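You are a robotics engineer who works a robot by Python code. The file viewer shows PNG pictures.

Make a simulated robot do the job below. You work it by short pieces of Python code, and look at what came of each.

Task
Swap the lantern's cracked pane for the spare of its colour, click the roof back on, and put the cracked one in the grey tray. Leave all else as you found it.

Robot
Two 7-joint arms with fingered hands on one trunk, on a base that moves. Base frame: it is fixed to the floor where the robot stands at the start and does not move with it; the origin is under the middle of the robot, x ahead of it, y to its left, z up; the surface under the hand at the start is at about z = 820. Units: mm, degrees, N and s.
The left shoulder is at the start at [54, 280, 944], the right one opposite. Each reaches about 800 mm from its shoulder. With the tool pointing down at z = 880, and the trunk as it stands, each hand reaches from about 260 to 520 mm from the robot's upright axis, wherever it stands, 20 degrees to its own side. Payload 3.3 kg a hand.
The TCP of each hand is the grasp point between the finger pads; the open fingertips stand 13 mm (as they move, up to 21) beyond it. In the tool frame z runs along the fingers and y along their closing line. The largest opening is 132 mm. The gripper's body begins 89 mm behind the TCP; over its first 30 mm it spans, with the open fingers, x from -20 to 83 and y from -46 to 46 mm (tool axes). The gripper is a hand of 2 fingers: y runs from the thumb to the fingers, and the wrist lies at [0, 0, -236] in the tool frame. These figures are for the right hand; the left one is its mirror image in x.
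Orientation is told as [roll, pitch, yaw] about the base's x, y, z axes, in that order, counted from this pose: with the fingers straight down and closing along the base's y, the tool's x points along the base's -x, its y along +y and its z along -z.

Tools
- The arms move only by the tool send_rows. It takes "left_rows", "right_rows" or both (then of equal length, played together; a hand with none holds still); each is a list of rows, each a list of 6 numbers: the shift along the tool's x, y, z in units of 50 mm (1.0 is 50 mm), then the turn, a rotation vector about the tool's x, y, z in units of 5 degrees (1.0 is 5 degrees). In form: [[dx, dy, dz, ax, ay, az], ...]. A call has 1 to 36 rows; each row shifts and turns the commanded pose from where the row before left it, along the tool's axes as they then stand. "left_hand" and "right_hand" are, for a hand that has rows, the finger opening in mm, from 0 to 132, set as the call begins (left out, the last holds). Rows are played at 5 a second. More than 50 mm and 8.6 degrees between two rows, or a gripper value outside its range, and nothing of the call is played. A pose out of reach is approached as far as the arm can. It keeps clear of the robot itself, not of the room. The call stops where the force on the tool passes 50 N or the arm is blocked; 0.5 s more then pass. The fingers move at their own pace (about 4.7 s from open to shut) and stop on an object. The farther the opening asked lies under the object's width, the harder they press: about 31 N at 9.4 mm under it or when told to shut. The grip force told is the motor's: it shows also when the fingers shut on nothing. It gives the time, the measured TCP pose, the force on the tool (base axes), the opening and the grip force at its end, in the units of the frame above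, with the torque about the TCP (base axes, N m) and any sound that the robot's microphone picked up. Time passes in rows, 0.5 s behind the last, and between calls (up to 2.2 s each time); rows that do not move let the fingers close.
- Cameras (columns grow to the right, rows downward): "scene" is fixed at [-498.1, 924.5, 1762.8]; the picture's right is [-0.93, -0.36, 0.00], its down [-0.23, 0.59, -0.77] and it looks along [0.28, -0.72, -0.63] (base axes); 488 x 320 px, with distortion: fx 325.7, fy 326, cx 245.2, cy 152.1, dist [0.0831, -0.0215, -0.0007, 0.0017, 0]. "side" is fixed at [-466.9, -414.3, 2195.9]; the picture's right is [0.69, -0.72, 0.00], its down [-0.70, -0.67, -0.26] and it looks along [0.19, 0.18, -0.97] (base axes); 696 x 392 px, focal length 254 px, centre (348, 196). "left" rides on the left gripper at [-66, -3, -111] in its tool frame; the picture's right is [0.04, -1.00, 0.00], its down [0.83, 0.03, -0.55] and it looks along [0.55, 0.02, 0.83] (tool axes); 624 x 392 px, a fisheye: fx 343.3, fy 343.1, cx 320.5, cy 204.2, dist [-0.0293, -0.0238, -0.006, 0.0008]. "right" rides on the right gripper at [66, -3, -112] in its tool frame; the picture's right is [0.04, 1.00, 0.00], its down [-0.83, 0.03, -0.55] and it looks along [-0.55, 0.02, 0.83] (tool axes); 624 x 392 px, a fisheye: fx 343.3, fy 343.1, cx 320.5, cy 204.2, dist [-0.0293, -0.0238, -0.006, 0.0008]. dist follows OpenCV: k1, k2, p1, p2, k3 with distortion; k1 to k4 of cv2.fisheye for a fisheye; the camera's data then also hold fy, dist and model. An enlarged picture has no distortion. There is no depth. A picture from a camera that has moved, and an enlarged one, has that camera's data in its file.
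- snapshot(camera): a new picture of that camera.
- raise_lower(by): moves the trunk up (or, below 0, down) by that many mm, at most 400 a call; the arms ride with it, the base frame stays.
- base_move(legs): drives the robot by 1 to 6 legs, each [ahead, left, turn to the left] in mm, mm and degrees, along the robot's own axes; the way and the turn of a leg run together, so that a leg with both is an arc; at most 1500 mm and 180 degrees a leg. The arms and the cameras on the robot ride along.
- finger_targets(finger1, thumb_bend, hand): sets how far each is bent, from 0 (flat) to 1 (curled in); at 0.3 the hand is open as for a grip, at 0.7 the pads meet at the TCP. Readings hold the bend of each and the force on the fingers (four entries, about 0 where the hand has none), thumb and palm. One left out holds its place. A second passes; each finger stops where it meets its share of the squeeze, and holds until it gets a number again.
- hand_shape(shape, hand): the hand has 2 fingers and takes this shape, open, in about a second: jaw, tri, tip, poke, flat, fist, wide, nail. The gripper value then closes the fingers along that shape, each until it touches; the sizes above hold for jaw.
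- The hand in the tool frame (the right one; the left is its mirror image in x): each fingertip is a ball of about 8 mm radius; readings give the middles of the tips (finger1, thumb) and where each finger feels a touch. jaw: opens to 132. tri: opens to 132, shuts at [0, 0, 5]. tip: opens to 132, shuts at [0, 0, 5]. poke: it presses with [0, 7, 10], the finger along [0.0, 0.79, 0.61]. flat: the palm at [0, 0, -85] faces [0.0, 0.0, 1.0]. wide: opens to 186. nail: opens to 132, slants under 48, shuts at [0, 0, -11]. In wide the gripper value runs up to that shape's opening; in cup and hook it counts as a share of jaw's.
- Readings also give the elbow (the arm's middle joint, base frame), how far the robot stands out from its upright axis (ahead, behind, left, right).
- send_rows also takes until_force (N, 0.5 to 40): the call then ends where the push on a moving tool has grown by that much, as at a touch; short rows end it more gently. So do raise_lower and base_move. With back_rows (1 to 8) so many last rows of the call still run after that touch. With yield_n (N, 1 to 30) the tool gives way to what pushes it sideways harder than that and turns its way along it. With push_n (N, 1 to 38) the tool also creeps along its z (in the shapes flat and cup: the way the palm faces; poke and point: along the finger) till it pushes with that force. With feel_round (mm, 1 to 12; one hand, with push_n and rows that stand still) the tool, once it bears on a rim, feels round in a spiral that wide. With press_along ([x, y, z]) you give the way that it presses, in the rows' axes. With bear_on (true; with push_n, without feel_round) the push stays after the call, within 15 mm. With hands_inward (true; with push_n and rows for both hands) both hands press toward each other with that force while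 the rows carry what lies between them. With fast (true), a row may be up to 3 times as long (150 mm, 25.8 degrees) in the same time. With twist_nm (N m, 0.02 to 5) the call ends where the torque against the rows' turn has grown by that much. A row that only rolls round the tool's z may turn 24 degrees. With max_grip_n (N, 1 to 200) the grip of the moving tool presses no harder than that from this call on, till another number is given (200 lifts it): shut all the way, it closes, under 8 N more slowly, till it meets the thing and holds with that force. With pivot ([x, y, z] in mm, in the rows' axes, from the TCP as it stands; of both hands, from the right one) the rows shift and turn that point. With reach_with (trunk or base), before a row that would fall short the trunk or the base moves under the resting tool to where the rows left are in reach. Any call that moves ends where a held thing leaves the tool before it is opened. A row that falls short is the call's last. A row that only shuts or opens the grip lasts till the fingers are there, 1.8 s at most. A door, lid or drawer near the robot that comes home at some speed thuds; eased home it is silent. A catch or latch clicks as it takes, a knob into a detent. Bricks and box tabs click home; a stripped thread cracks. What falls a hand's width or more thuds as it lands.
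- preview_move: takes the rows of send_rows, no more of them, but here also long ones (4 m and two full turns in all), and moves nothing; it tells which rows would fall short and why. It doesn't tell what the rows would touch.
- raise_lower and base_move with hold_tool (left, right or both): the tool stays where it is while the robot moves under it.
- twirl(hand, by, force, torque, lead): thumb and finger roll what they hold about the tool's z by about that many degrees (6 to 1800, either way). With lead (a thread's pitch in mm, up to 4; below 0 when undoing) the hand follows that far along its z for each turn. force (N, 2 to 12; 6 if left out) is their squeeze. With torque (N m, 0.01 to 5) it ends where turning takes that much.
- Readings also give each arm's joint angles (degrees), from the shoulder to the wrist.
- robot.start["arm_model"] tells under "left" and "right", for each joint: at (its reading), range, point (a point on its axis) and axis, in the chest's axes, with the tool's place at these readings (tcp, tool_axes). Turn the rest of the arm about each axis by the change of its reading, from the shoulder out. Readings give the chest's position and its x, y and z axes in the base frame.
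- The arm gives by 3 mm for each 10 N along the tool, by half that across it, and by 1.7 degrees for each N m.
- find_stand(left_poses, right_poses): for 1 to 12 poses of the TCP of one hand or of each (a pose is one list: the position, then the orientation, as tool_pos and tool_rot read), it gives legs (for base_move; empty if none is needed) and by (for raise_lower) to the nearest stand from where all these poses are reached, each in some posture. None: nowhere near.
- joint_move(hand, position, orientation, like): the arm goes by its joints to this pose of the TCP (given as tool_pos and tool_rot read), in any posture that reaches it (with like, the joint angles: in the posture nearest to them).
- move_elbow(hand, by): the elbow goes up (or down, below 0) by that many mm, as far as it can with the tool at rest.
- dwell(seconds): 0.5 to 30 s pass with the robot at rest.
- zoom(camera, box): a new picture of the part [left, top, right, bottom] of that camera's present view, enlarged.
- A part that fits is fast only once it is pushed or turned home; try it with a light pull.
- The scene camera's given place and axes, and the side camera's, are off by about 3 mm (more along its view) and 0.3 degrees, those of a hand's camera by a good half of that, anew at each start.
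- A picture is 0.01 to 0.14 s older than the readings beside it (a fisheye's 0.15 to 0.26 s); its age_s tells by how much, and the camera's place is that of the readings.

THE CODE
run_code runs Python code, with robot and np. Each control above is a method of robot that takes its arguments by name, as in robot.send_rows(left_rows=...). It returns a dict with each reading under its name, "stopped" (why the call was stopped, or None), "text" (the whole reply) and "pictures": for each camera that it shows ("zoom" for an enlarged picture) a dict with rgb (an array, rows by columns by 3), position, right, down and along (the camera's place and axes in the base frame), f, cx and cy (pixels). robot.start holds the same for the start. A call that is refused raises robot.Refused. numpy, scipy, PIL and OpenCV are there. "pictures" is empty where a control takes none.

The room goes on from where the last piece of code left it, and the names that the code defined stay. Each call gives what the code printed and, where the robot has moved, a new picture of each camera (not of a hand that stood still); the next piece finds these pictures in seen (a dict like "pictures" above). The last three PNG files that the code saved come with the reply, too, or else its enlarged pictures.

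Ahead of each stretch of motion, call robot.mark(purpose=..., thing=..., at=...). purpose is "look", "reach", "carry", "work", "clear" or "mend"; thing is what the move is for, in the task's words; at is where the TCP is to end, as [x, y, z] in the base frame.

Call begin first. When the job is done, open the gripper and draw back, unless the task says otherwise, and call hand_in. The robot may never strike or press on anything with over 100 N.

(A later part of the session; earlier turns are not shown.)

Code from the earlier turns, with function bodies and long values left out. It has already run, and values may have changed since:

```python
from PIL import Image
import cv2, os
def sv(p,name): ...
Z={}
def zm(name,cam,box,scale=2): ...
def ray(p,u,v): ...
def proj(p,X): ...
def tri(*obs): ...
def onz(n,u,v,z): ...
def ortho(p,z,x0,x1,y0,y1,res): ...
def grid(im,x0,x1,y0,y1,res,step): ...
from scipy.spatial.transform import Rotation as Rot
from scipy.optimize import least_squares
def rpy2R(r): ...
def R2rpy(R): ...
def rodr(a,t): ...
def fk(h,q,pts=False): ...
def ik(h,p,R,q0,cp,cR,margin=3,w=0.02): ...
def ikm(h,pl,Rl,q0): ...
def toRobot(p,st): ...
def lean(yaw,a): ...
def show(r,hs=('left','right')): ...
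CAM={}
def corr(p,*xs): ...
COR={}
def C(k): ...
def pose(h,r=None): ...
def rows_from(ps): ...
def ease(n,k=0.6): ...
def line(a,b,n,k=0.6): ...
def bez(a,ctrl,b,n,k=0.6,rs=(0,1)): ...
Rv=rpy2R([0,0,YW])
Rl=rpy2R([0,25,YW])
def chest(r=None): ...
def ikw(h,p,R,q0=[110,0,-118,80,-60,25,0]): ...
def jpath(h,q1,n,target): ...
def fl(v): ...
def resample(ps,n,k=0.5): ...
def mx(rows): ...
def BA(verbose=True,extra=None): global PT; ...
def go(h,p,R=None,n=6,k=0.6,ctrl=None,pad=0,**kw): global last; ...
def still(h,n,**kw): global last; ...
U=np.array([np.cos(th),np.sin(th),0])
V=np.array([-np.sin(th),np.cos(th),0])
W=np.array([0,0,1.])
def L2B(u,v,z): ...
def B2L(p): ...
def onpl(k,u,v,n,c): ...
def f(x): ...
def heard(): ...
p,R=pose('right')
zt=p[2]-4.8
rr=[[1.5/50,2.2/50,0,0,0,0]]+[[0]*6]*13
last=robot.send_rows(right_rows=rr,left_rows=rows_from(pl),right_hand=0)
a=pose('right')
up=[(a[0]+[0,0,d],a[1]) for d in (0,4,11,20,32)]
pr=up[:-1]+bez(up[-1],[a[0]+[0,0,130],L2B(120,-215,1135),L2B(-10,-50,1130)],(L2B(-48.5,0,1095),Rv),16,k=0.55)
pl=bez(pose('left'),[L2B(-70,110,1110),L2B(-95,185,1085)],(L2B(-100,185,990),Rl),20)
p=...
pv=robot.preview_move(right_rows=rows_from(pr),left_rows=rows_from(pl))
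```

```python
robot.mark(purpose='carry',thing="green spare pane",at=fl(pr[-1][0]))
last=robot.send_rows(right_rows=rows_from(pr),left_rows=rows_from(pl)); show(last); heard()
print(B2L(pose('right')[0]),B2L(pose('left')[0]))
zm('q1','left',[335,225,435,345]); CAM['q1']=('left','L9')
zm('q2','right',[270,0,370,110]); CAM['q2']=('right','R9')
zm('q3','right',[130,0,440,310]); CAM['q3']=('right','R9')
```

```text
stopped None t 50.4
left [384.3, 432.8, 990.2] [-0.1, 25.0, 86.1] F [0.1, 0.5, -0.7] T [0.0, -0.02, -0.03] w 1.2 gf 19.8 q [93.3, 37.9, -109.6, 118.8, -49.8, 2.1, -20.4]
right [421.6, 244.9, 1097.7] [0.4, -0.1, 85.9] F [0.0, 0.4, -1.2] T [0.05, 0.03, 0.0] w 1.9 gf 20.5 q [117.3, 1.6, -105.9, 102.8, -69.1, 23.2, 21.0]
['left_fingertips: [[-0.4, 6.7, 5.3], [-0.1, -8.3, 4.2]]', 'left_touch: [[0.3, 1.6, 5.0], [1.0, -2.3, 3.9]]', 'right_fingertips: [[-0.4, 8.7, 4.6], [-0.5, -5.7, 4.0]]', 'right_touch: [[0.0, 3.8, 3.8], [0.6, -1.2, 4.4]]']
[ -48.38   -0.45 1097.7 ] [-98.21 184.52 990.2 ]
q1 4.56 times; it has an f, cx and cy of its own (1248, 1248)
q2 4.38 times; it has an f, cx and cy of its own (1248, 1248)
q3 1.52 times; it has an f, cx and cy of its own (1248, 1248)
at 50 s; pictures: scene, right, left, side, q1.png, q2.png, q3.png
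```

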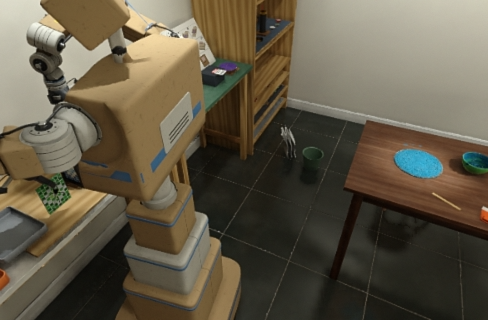

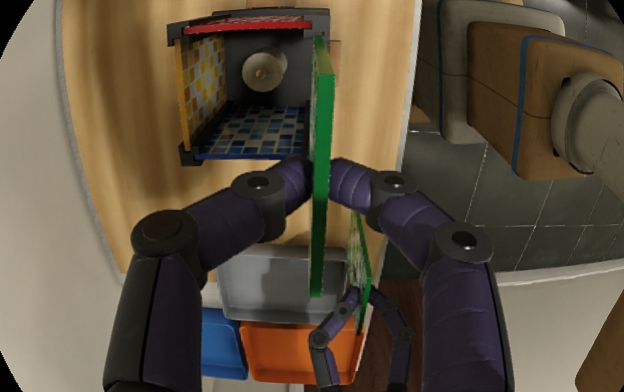

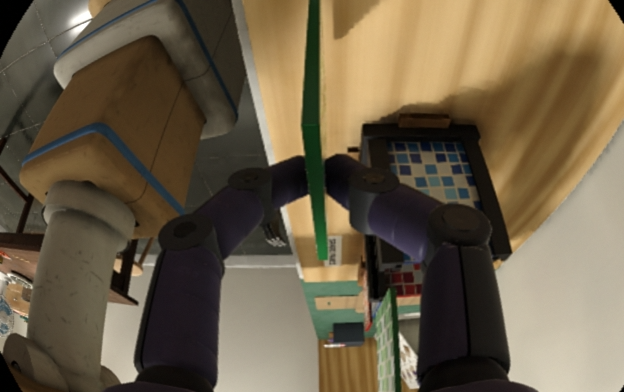

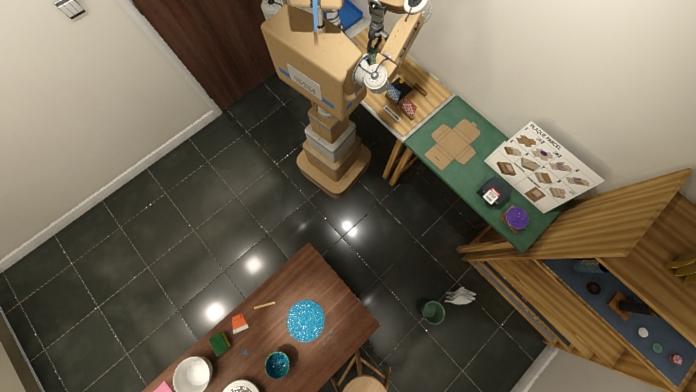

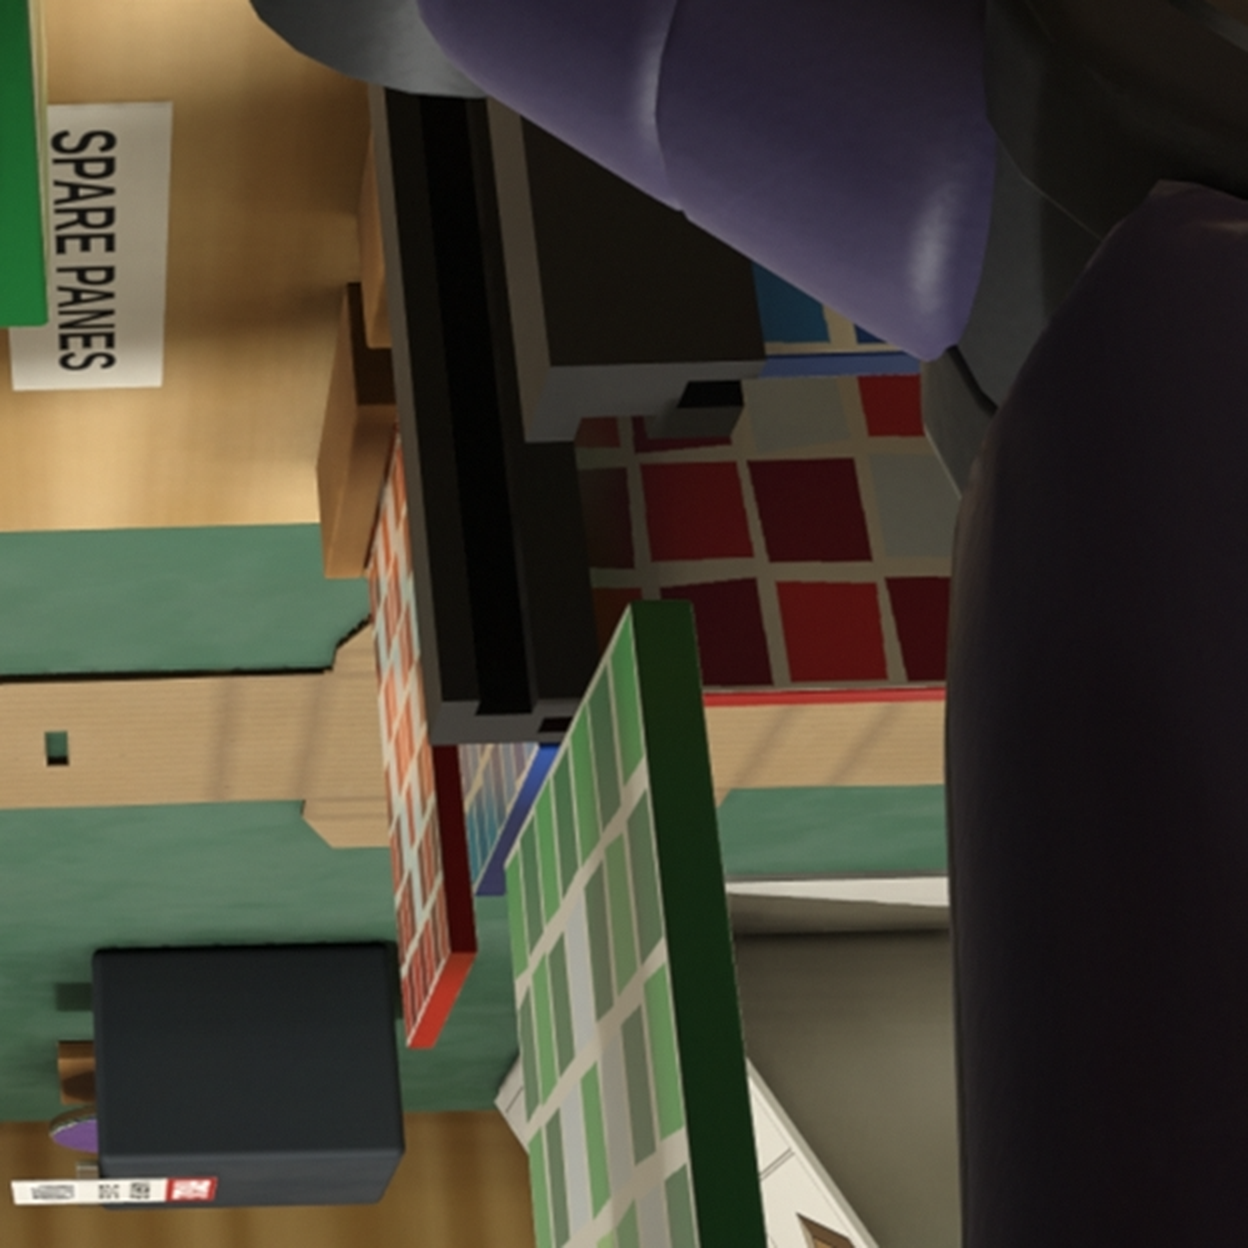

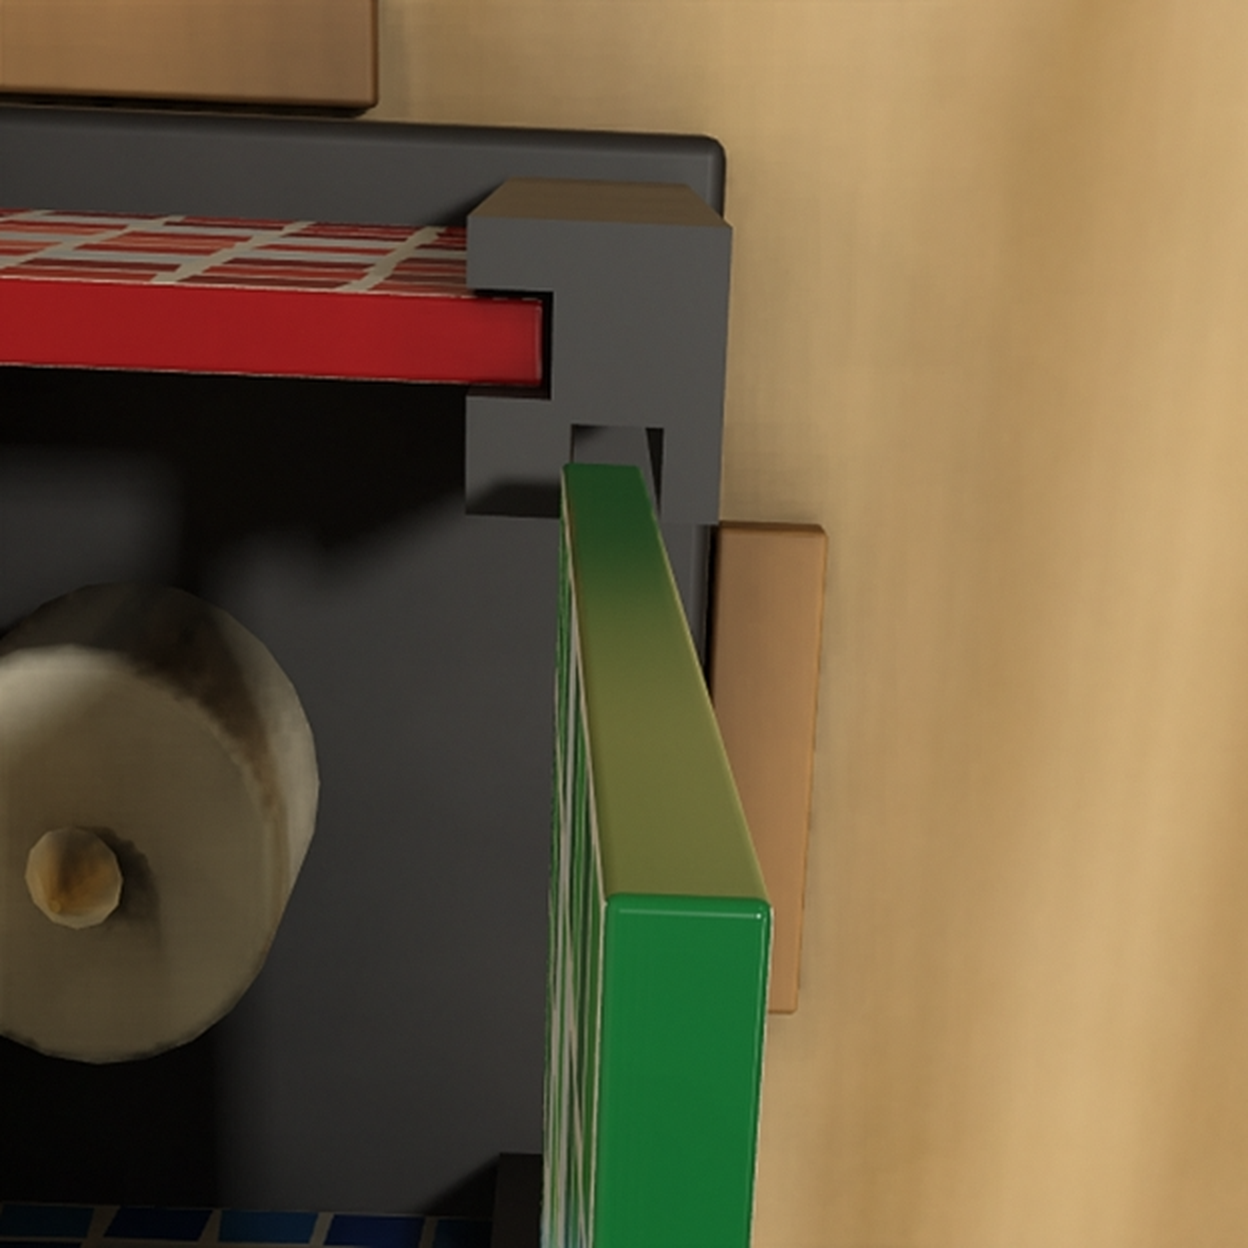

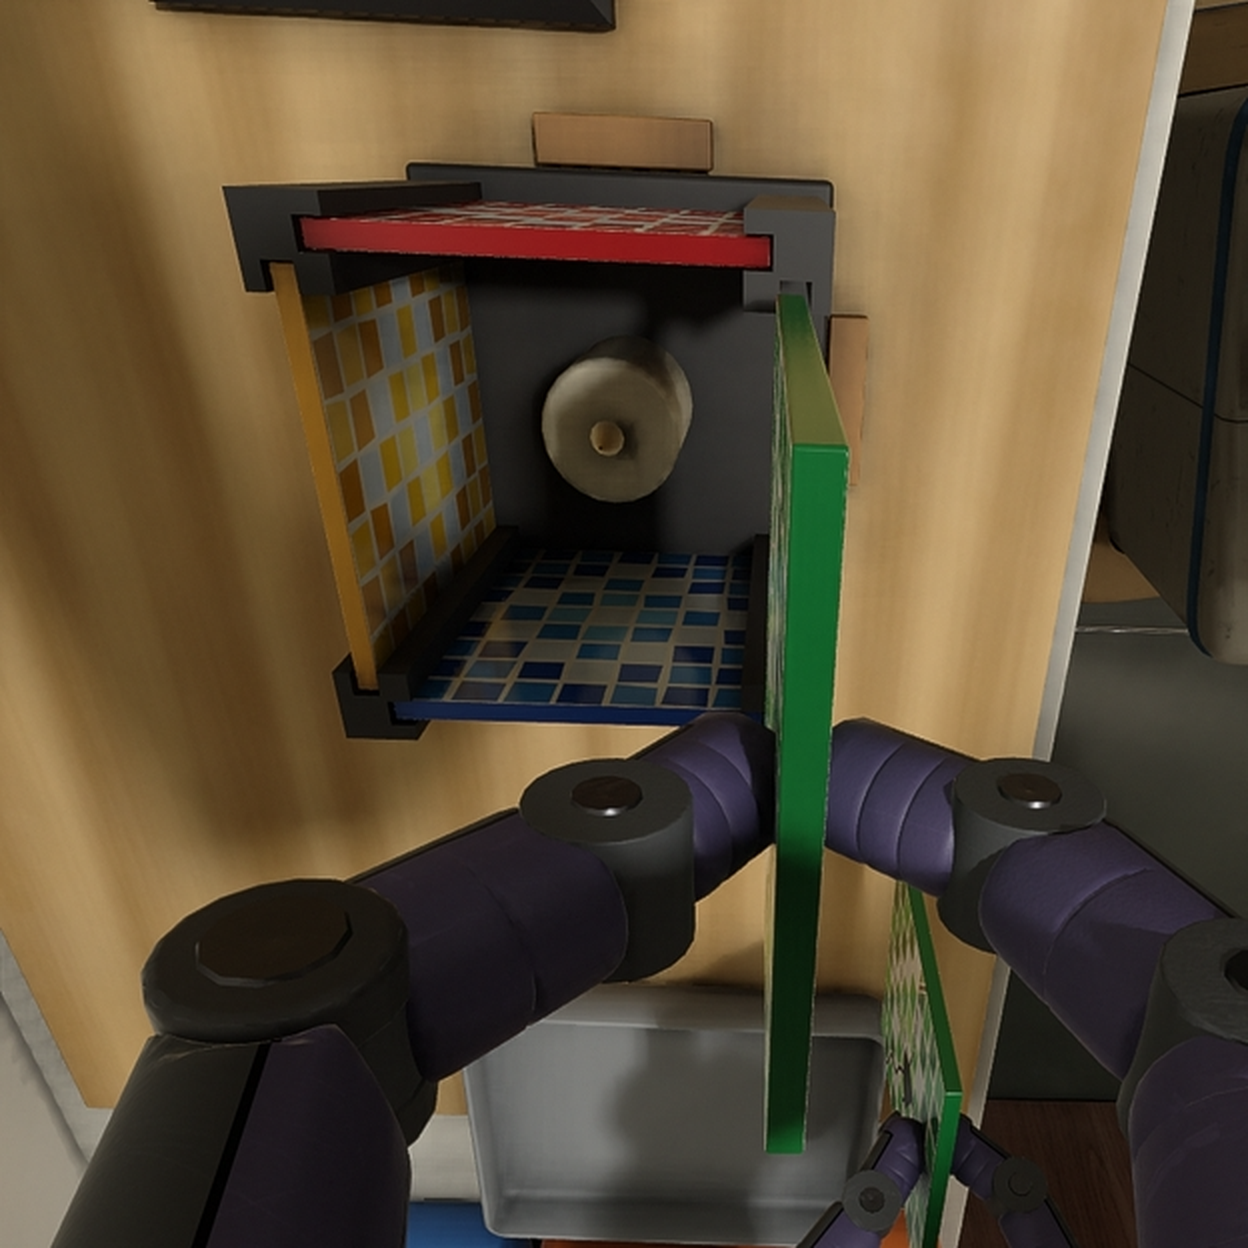

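```python
a_,b_,c_,d_,e_=56.6,39.4,45.0,52.55,46.4; ZT=972.5
def fitpane(lobs,pobs,plines,x_init,verbose=True):
    shots=sorted({CAM[o[0]][1] for o in lobs+pobs})
    def f(x,det=False):
        cs={s:x[8+6*i:14+6*i] for i,s in enumerate(shots)}
        Q={k:corr(Z[k],COR[CAM[k][0]],cs[CAM[k][1]]) for k in {o[0] for o in lobs+pobs+plines}}
        Rp=cv2.Rodrigues(np.radians(x[3:6]))[0]; H,Wd=x[6],x[7]
        def PP(su,sv,top): return L2B(*(x[:3]+Rp@np.array([su*2.55,sv*Wd/2,top*H])))
        r1=[proj(Q[k],L2B(*P))[0]-[u,v] for k,u,v,P in lobs]
        r2=[proj(Q[k],PP(*P))[0]-[u,v] for k,u,v,P in pobs]
        r3=[]
        for k,u,v,P in plines:
            A,B=proj(Q[k],[PP(P[0],P[1],0),PP(P[0],P[1],0.6)]); t=(B-A)/np.linalg.norm(B-A); r3.append(t[0]*(v-A[1])-t[1]*(u-A[0]))
        if det: print(np.linalg.norm(r1,axis=1).round(1),np.linalg.norm(r2,axis=1).round(1),np.round(r3,1))
        pr=[cs[s]/[2.5,2.5,2.5,.25,.25,.25] for s in shots]
        return np.concatenate([np.ravel(r1)/1.2,np.ravel(r2)/1.2,np.array(r3)/1.2,np.ravel(pr),[(H-120)/2,(Wd-87.8)/0.4]])
    s=least_squares(f,np.r_[x_init,0,0,0,120,87.8,np.zeros(6*len(shots))],loss='soft_l1')
    f(s.x,True); cov=np.linalg.inv(s.jac.T@s.jac)
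    print('pane bottom mid',s.x[:3],'rot uvw',s.x[3:6],'H,W',s.x[6:8],'sd',np.sqrt(np.diag(cov))[:8])
    for i,sh in enumerate(shots): print(sh,s.x[8+6*i:14+6*i])
    return s.x
a,b,c,d,e=a_,b_,c_,d_,e_
lobs=[('q2',733,227,(-a,-a,ZT)),('q2',467,218,(-b,-a,ZT)),('q2',468,288,(-b,-d,ZT)),('q2',553,291,(-c,-d,ZT)),('q2',551,400,(-c,-e,ZT)),('q2',466,514,(-b,-b,ZT)),('q2',571,424,(-e,-c,ZT)),('q2',664,428,(-d,-c,ZT)),
('q2',688,185,(-a,-a,850)),('q2',505,180,(-b,-a,850)),
('q3',223,186,(a,-a,ZT)),('q3',246,291,(a,-b,ZT)),('q3',346,738,(a,a,ZT)),('q3',416,740,(b,a,ZT)),
('q1',552,366,(-a,a,ZT)),('q1',766,360,(-b,a,ZT)),('q1',525,442,(-a,b,ZT)),('q1',574,441,(-d,b,ZT)),('q1',582,417,(-d,c,ZT)),('q1',655,415,(-e,c,ZT)),('q1',646,439,(-e,b,ZT)),('q1',730,436,(-b,b,ZT)),('q1',687,381,(-c,d,ZT)),('q1',677,408,(-c,e,ZT)),
('q1',443,701,(-a,-b,ZT)),('q1',479,700,(-d,-b,ZT)),('q1',476,714,(-d,-c,ZT)),('q1',532,713,(-e,-c,ZT)),('q1',431,745,(-a,-a,ZT))]
pobs=[('q2',564,463,(1,-1,0)),('q2',641,466,(-1,-1,0)),('q2',604,896,(1,-1,1)),('q2',771,902,(-1,-1,1)),('q3',766,1152,(1,1,1)),('q3',804,1153,(-1,1,1)),
('q1',631,601,(-1,1,0)),('q1',693,600,(1,1,0)),('q1',504,865,(-1,-1,0))]
plines=[('q1',698,1247,(-1,1)),('q1',767,1247,(1,1)),('q1',535,1247,(-1,-1))]
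X=fitpane(lobs,pobs,plines,[-49,0,989])
```

```text
[0.1 2.5 0.7 1.1 0.6 0.1 0.3 1.  1.6 8.  0.8 0.7 0.7 1.8 1.7 0.7 1.2 0.7 0.5 1.5 0.9 0.5 0.7 1.1 0.9 1.3 1.2 0.4 3. ] [2.1 2.2 1.2 4.6 1.  0.7 1.5 0.5 1. ] [-0.6  0.9  0.5]
pane bottom mid [-48.22   0.26 988.31] rot uvw [-0.32 -1.16 -0.37] H,W [120.6  88.7] sd [0.09 0.18 0.13 0.06 0.09 0.07 0.5  0.37]
L9 [-0.14 -2.53 -2.42 -0.05 -0.15 -0.07]
R9 [ 1.05  0.74 -0.59  0.15  0.05  0.04]
at 50 s; pictures: none, as the robot has not moved
```

```python
BL=np.stack([U,V,W],1)
def rel(h,dP,drot,arm=(0,0,109)):
    p,R=pose(h); dR=cv2.Rodrigues(np.radians(np.array(drot,float)))[0]; arm=np.array(arm,float)
    return (p+BL@(np.array(dP,float)+dR@arm-arm), BL@dR@BL.T@R)
T=rel('right',np.array([-49.48,0,975.5])-X[:3],-X[3:6])
print(B2L(T[0]),R2rpy(T[1]))
robot.mark(purpose='carry',thing="green spare pane",at=fl(T[0]))
last=robot.send_rows(right_rows=rows_from(line(pose('right'),T,3))); show(last); heard()
print(B2L(pose('right')[0]))
zm('r1','left',[335,225,435,345]); CAM['r1']=('left','L9')
zm('r2','right',[270,0,370,110]); CAM['r2']=('right','R10')
zm('r3','right',[130,0,440,310]); CAM['r3']=('right','R10')
```

```text
[ -47.42   -1.31 1084.87] [ 1.56 -0.42 86.26]
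stopped None t 51.2
left [384.2, 432.8, 990.2] [-0.1, 25.0, 86.1] F [0.2, -0.5, -1.1] T [0.04, 0.01, 0.0] w 1.2 gf 20.2 q [93.3, 37.9, -109.6, 118.9, -49.8, 2.0, -20.4]
right [424.0, 244.3, 1083.2] [1.1, -0.1, 86.0] F [-0.2, -0.3, -0.8] T [0.01, -0.01, 0.03] w 1.5 gf 20.6 q [115.4, 1.6, -107.1, 101.8, -68.3, 22.1, 19.9]
['left_fingertips: [[-0.4, 6.7, 5.3], [-0.1, -8.3, 4.2]]', 'left_touch: [[-0.5, 1.9, 4.9], [-0.3, -2.6, 3.9]]', 'right_fingertips: [[-0.4, 8.7, 4.6], [-0.5, -5.7, 4.0]]', 'right_touch: [[1.2, 3.9, 3.8], [0.0, -0.8, 3.3]]']
[ -45.94   -0.89 1083.2 ]
r1 4.56 times; it has an f, cx and cy of its own (1248, 1248)
r2 4.38 times; it has an f, cx and cy of its own (1248, 1248)
r3 1.52 times; it has an f, cx and cy of its own (1248, 1248)
at 51 s; pictures: scene, right, side, r1.png, r2.png, r3.png
```

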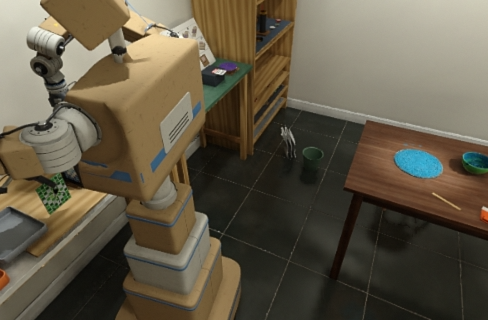

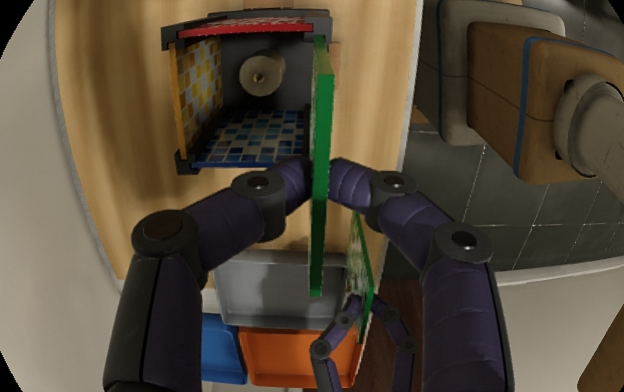

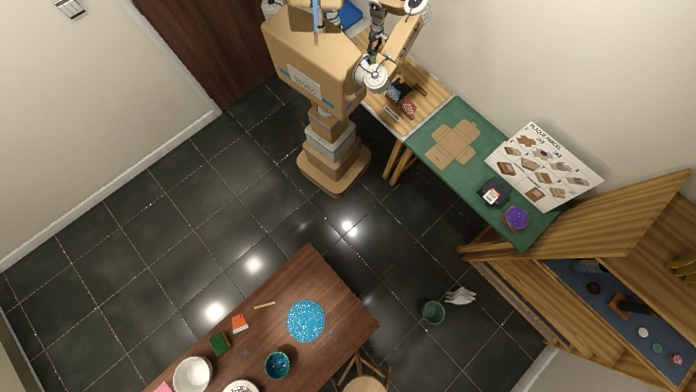

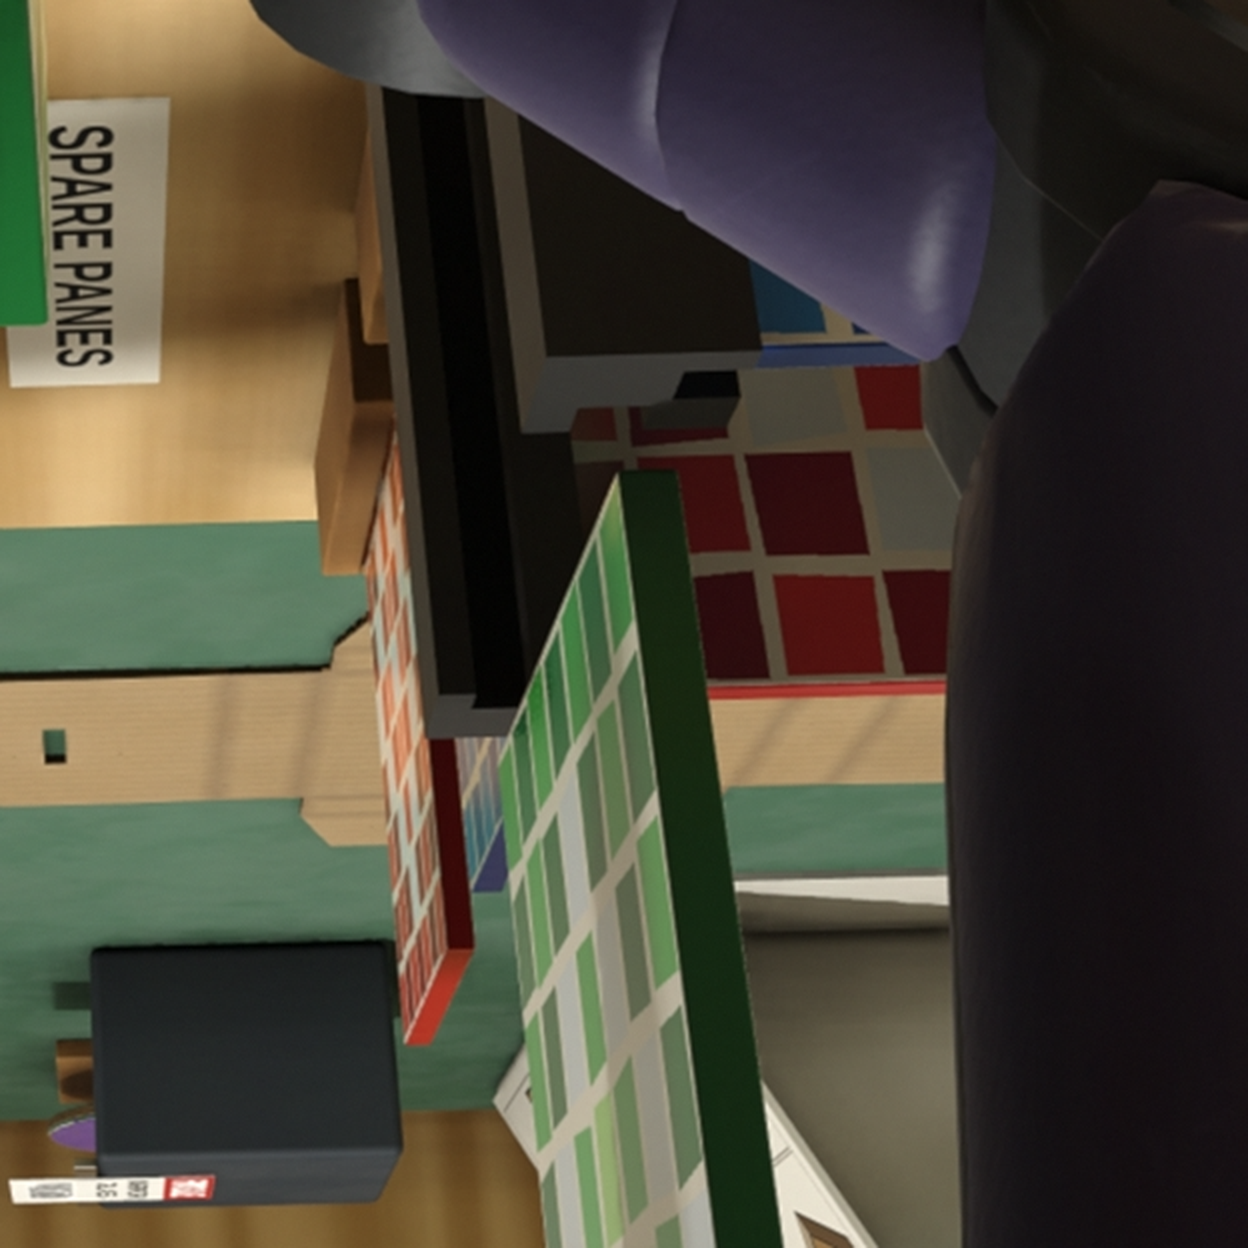

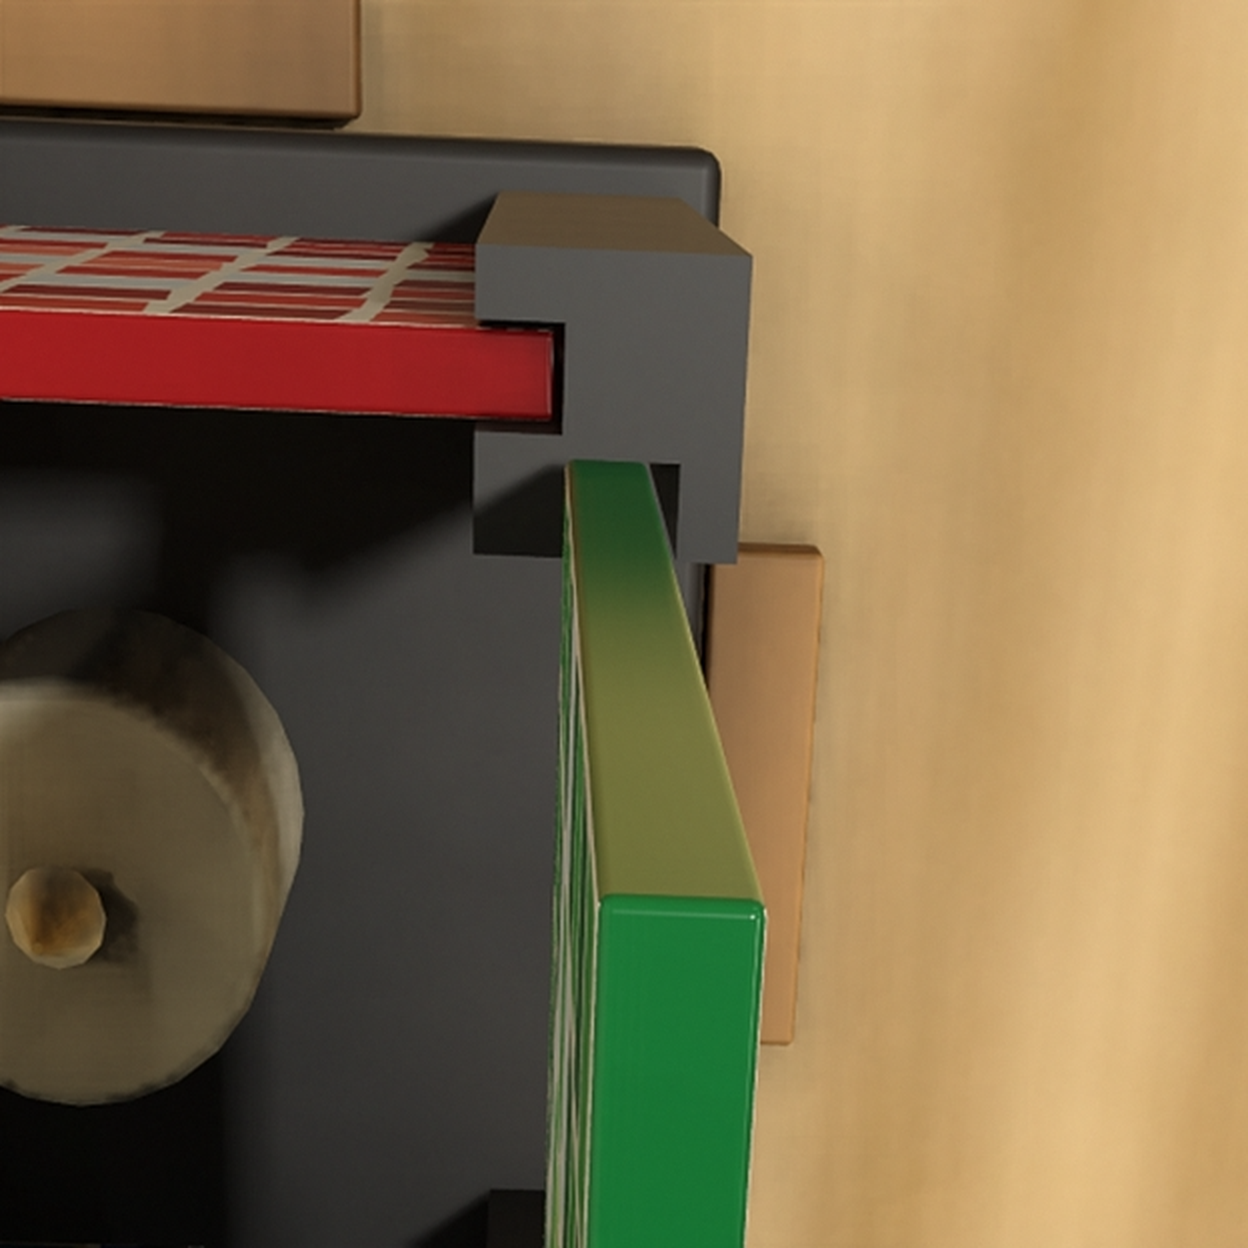

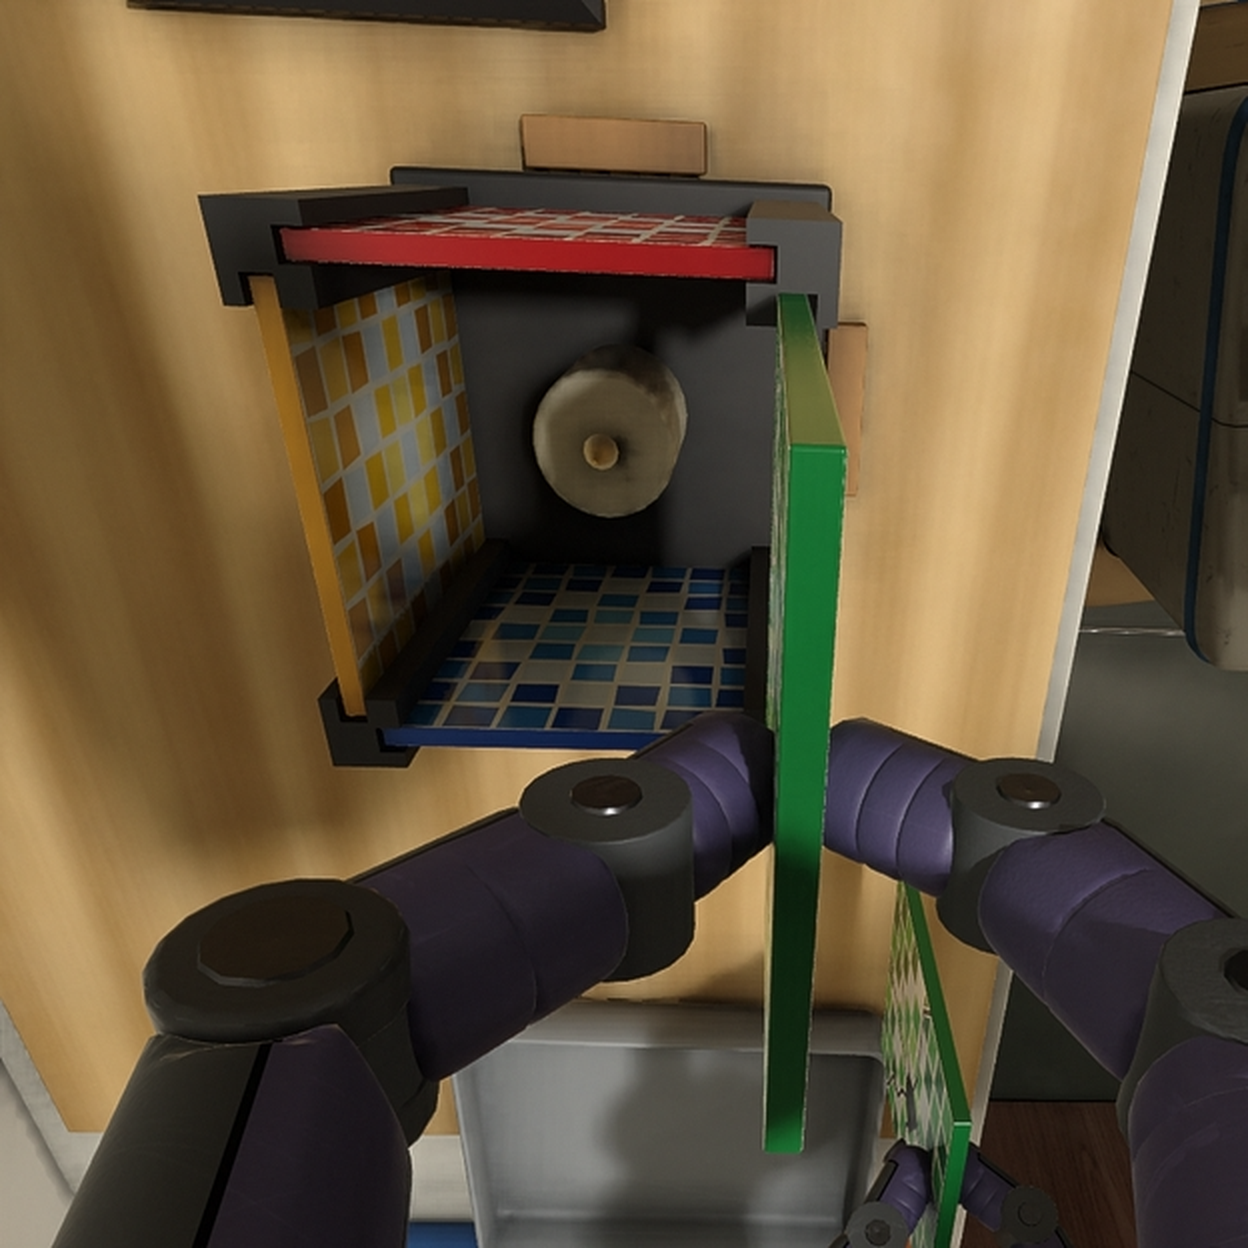

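```python
lobs=[('r2',752,256,(-a,-a,ZT)),('r2',475,244,(-b,-a,ZT)),('r2',476,319,(-b,-d,ZT)),('r2',565,323,(-c,-d,ZT)),('r2',562,434,(-c,-e,ZT)),('r2',473,554,(-b,-b,ZT)),('r2',680,464,(-d,-c,ZT)),('r2',737,563,(-a,-b,ZT)),('r2',677,562,(-d,-b,ZT)),
('r2',683,199,(-a,-a,850)),
('r3',198,195,(a,-a,ZT)),('r3',224,304,(a,-b,ZT)),('r3',332,766,(a,a,ZT)),('r3',406,767,(b,a,ZT)),
('r1',547,356,(-a,a,ZT)),('r1',761,350,(-b,a,ZT)),('r1',521,433,(-a,b,ZT)),('r1',569,432,(-d,b,ZT)),('r1',578,408,(-d,c,ZT)),('r1',650,406,(-e,c,ZT)),('r1',641,430,(-e,b,ZT)),('r1',725,427,(-b,b,ZT)),('r1',683,372,(-c,d,ZT)),('r1',673,399,(-c,e,ZT)),
('r1',439,695,(-a,-b,ZT)),('r1',475,694,(-d,-b,ZT)),('r1',472,708,(-d,-c,ZT)),('r1',428,739,(-a,-a,ZT))]
pobs=[('r2',569,460,(1,-1,0)),('r2',648,463,(-1,-1,0)),('r2',598,895,(1,-1,1)),('r2',765,901,(-1,-1,1)),('r3',764,1151,(1,1,1)),('r3',802,1152,(-1,1,1)),
('r1',618,472,(-1,1,0)),('r1',680,470,(1,1,0)),('r1',497,757,(-1,-1,0))]
plines=[('r1',715,1247,(-1,1)),('r1',785,1247,(1,1)),('r1',548,1247,(-1,-1))]
X=fitpane(lobs,pobs,plines,[-49,0,976])
```

```text
[1.3 1.2 0.6 0.1 0.8 0.9 0.6 0.8 1.7 0.2 0.6 1.4 1.4 1.7 2.  0.7 0.6 0.6 0.2 2.1 1.5 0.4 0.4 1.5 0.2 2.4 0.6 2.6] [2.6 0.8 1.3 5.5 1.7 1.  1.2 1.5 0.5] [ 0.1  0.4 -1.4]
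pane bottom mid [-47.44  -1.31 977.51] rot uvw [-0.22 -0.23 -0.48] H,W [120.88  88.25] sd [0.08 0.17 0.12 0.05 0.07 0.08 0.46 0.33]
L9 [ 0.19 -1.75 -2.   -0.01 -0.05  0.18]
R10 [ 1.36  1.19 -1.88  0.07 -0.01  0.02]
at 51 s; pictures: none, as the robot has not moved
```

```python
s=robot.snapshot(camera='right'); print(s.keys()); print(s['text'])
st=robot.start; p0,R0_=pose('right',st); cam0=st['pictures']['right']
CT={}
for h in ['left','right']:
    p0,Rs=pose(h,st); c0=st['pictures'][h]
    CT[h]=(Rs.T@(c0['position']-p0),Rs.T@np.stack([c0['right'],c0['down'],c0['along']],1))
def tcp_from_cam(h,c):
    Rc=np.stack([c['right'],c['down'],c['along']],1); R=Rot.from_matrix(Rc@CT[h][1].T).as_matrix(); return c['position']-R@CT[h][0],R
for k in ['j2','k2','n2','n5','p2','q2','r2']:
    p,R=tcp_from_cam('right',Z[k]); print(k,B2L(p),R2rpy(R))
p,R=tcp_from_cam('right',s['pictures']['right']); print('now',B2L(p),R2rpy(R))
zm('r4','left',[335,225,435,345]); CAM['r4']=('left','L9')
zm('r5','right',[270,0,370,110]); CAM['r5']=('right','R10')
```

```text
dict_keys(['stopped', 'text', 'taken', 'pictures'])
taken
j2 [  -3.52   -2.54 1083.4 ] [-0.09 -0.27 86.23]
k2 [   0.03   -3.29 1039.51] [-0.01 -0.27 86.18]
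n2 [ 151.99 -251.89  991.01] [-0.03 -0.1  85.91]
n5 [ 151.58 -248.3   941.58] [-0.08 -0.16 86.07]
p2 [ 149.57 -252.04  942.83] [ 0.   -0.21 86.43]
q2 [ -48.96   -1.85 1096.71] [ 0.27 -0.17 85.93]
r2 [ -46.5    -3.07 1084.43] [ 1.05 -0.22 85.95]
now [ -46.5    -3.07 1084.43] [ 1.05 -0.22 85.95]
r4 4.56 times; it has an f, cx and cy of its own (1248, 1248)
r5 4.38 times; it has an f, cx and cy of its own (1248, 1248)
at 51 s; pictures: r4.png, r5.png
```

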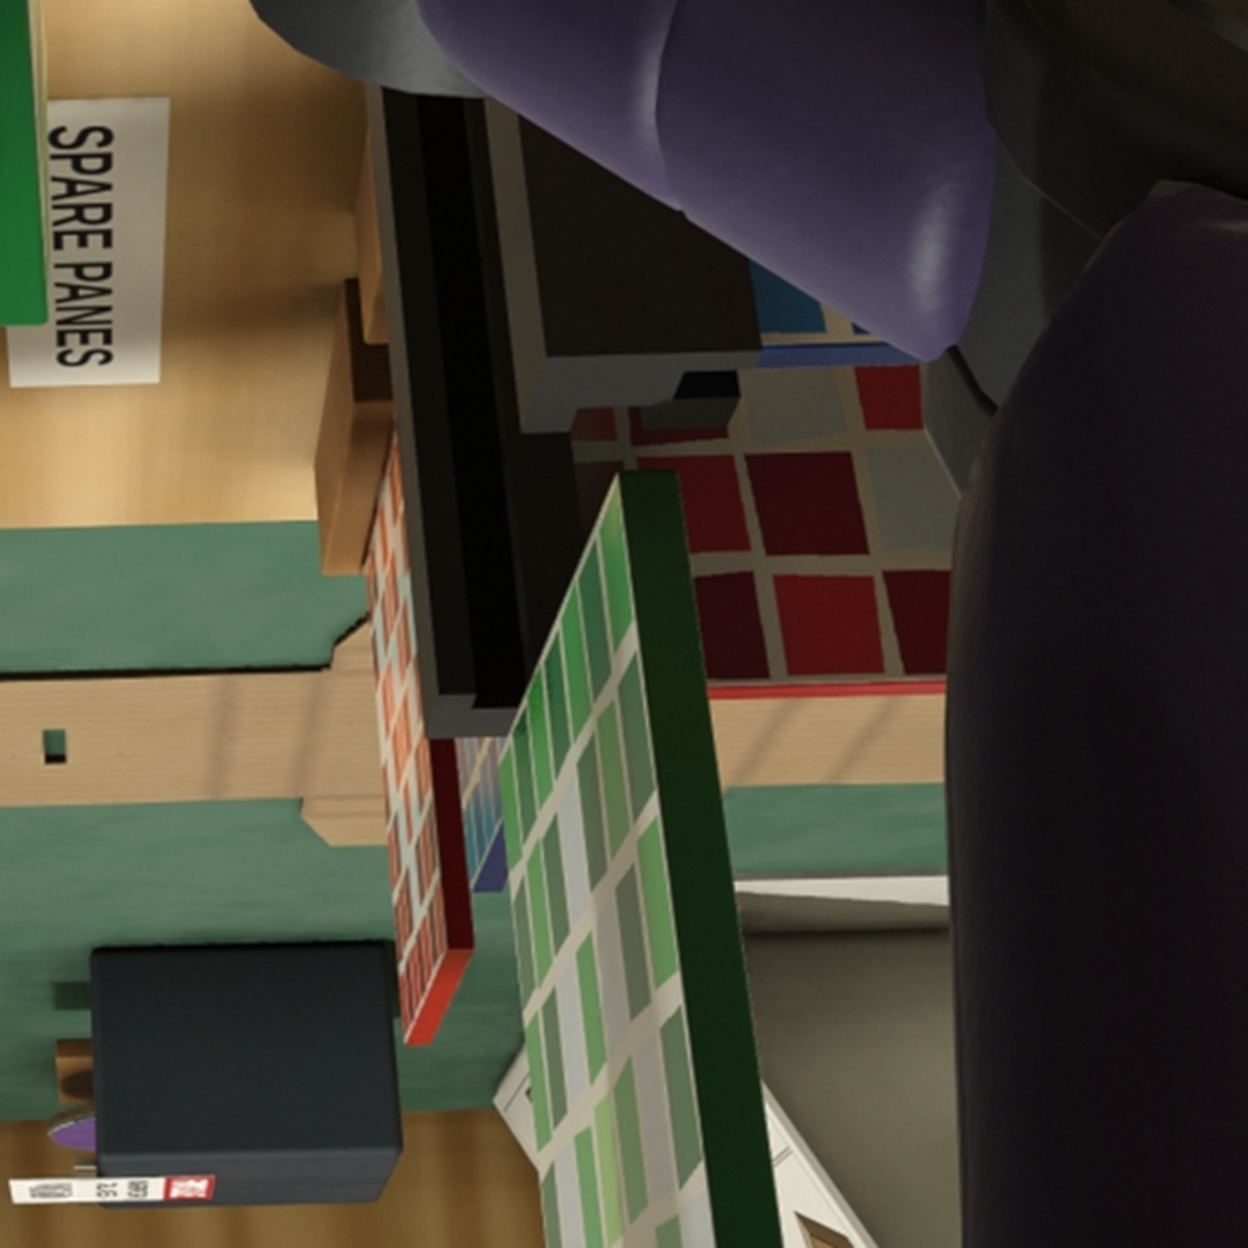

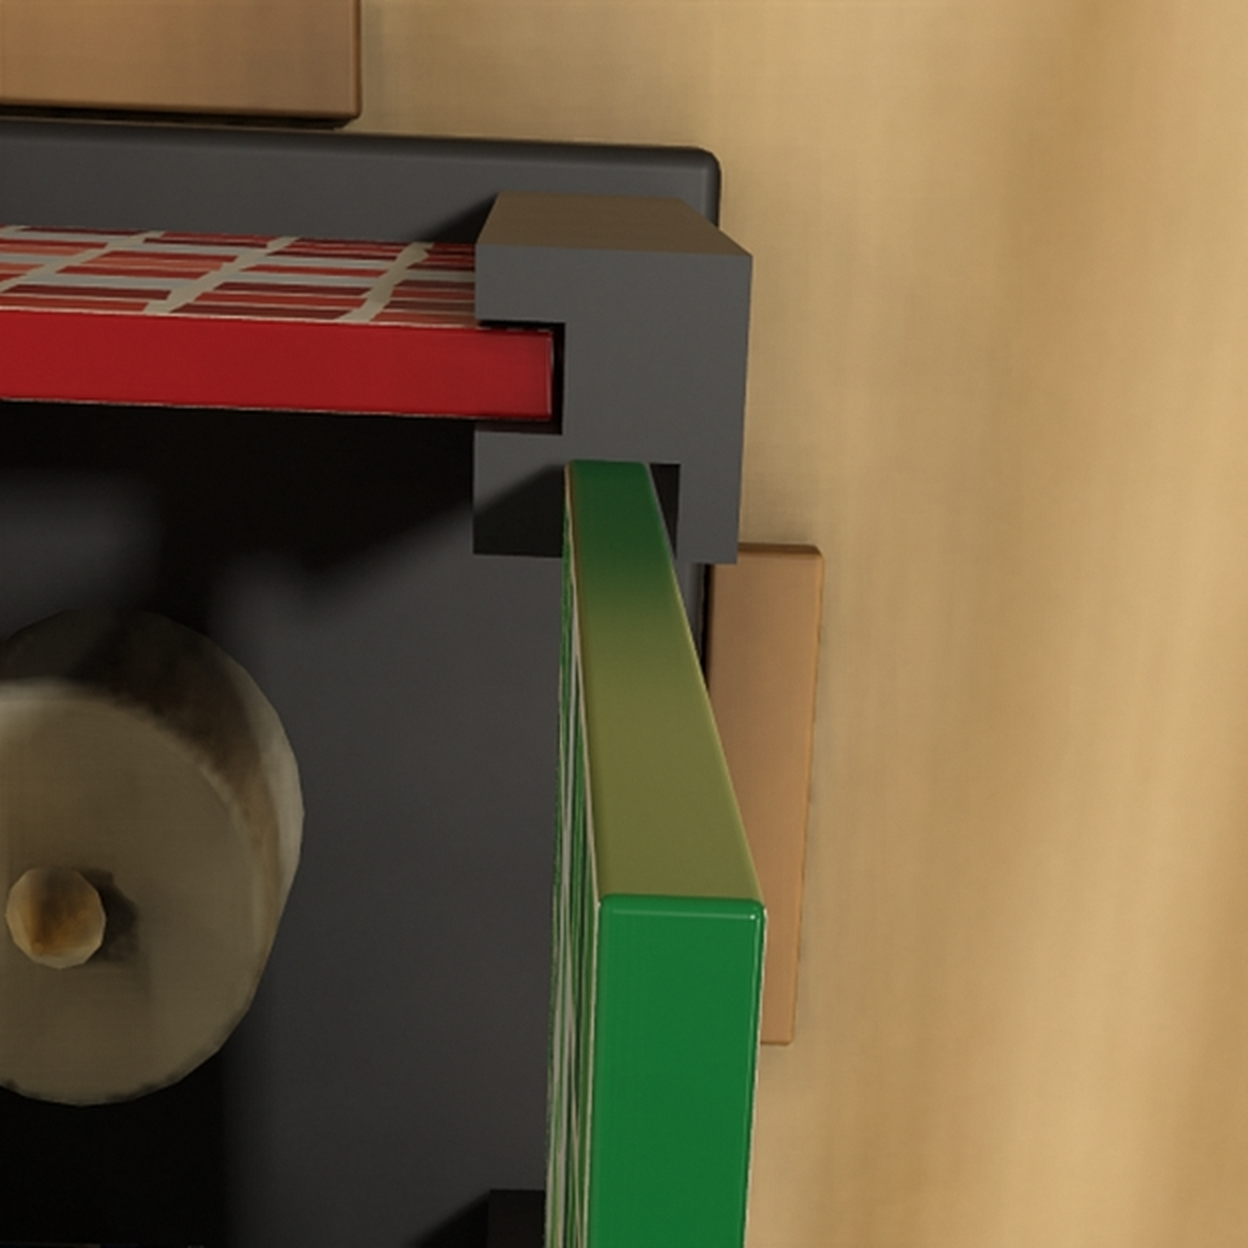

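```python
T=rel('right',np.array([-49.48,0,974.7])-X[:3],-X[3:6])
last=robot.send_rows(right_rows=rows_from(line(pose('right'),T,2))); show(last); heard()
print(B2L(pose('right')[0]))
zm('s1','left',[335,225,435,345]); CAM['s1']=('left','L9')
zm('s2','right',[270,0,370,110]); CAM['s2']=('right','R11')
zm('s3','right',[130,0,440,310]); CAM['s3']=('right','R11')
def big(k): return cv2.cvtColor(np.asarray(Image.open(k+'.png')),cv2.COLOR_RGB2GRAY).astype(np.float32)
```

```text
stopped None t 52.0
left [384.1, 433.1, 990.2] [-0.1, 25.0, 86.1] F [-0.1, -0.5, 0.0] T [-0.01, -0.01, 0.03] w 1.2 gf 20.0 q [93.3, 37.9, -109.6, 118.9, -49.8, 2.1, -20.4]
right [421.5, 244.5, 1079.9] [1.3, -0.5, 86.4] F [-0.2, 0.7, -1.5] T [-0.05, -0.01, 0.01] w 1.5 gf 19.7 q [114.9, 1.9, -107.2, 102.1, -67.8, 21.7, 19.4]
['left_fingertips: [[-0.4, 6.7, 5.3], [-0.1, -8.3, 4.2]]', 'left_touch: [[-0.7, 3.1, 5.2], [0.4, -3.5, 4.1]]', 'right_fingertips: [[-0.4, 8.7, 4.6], [-0.5, -5.7, 4.0]]', 'right_touch: [[-0.8, 3.2, 4.4], [-0.4, -0.6, 4.2]]']
[ -48.45   -0.86 1079.9 ]
s1 4.56 times; it has an f, cx and cy of its own (1248, 1248)
s2 4.38 times; it has an f, cx and cy of its own (1248, 1248)
s3 1.52 times; it has an f, cx and cy of its own (1248, 1248)
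at 52 s; pictures: scene, side, s1.png, s2.png, s3.png
```

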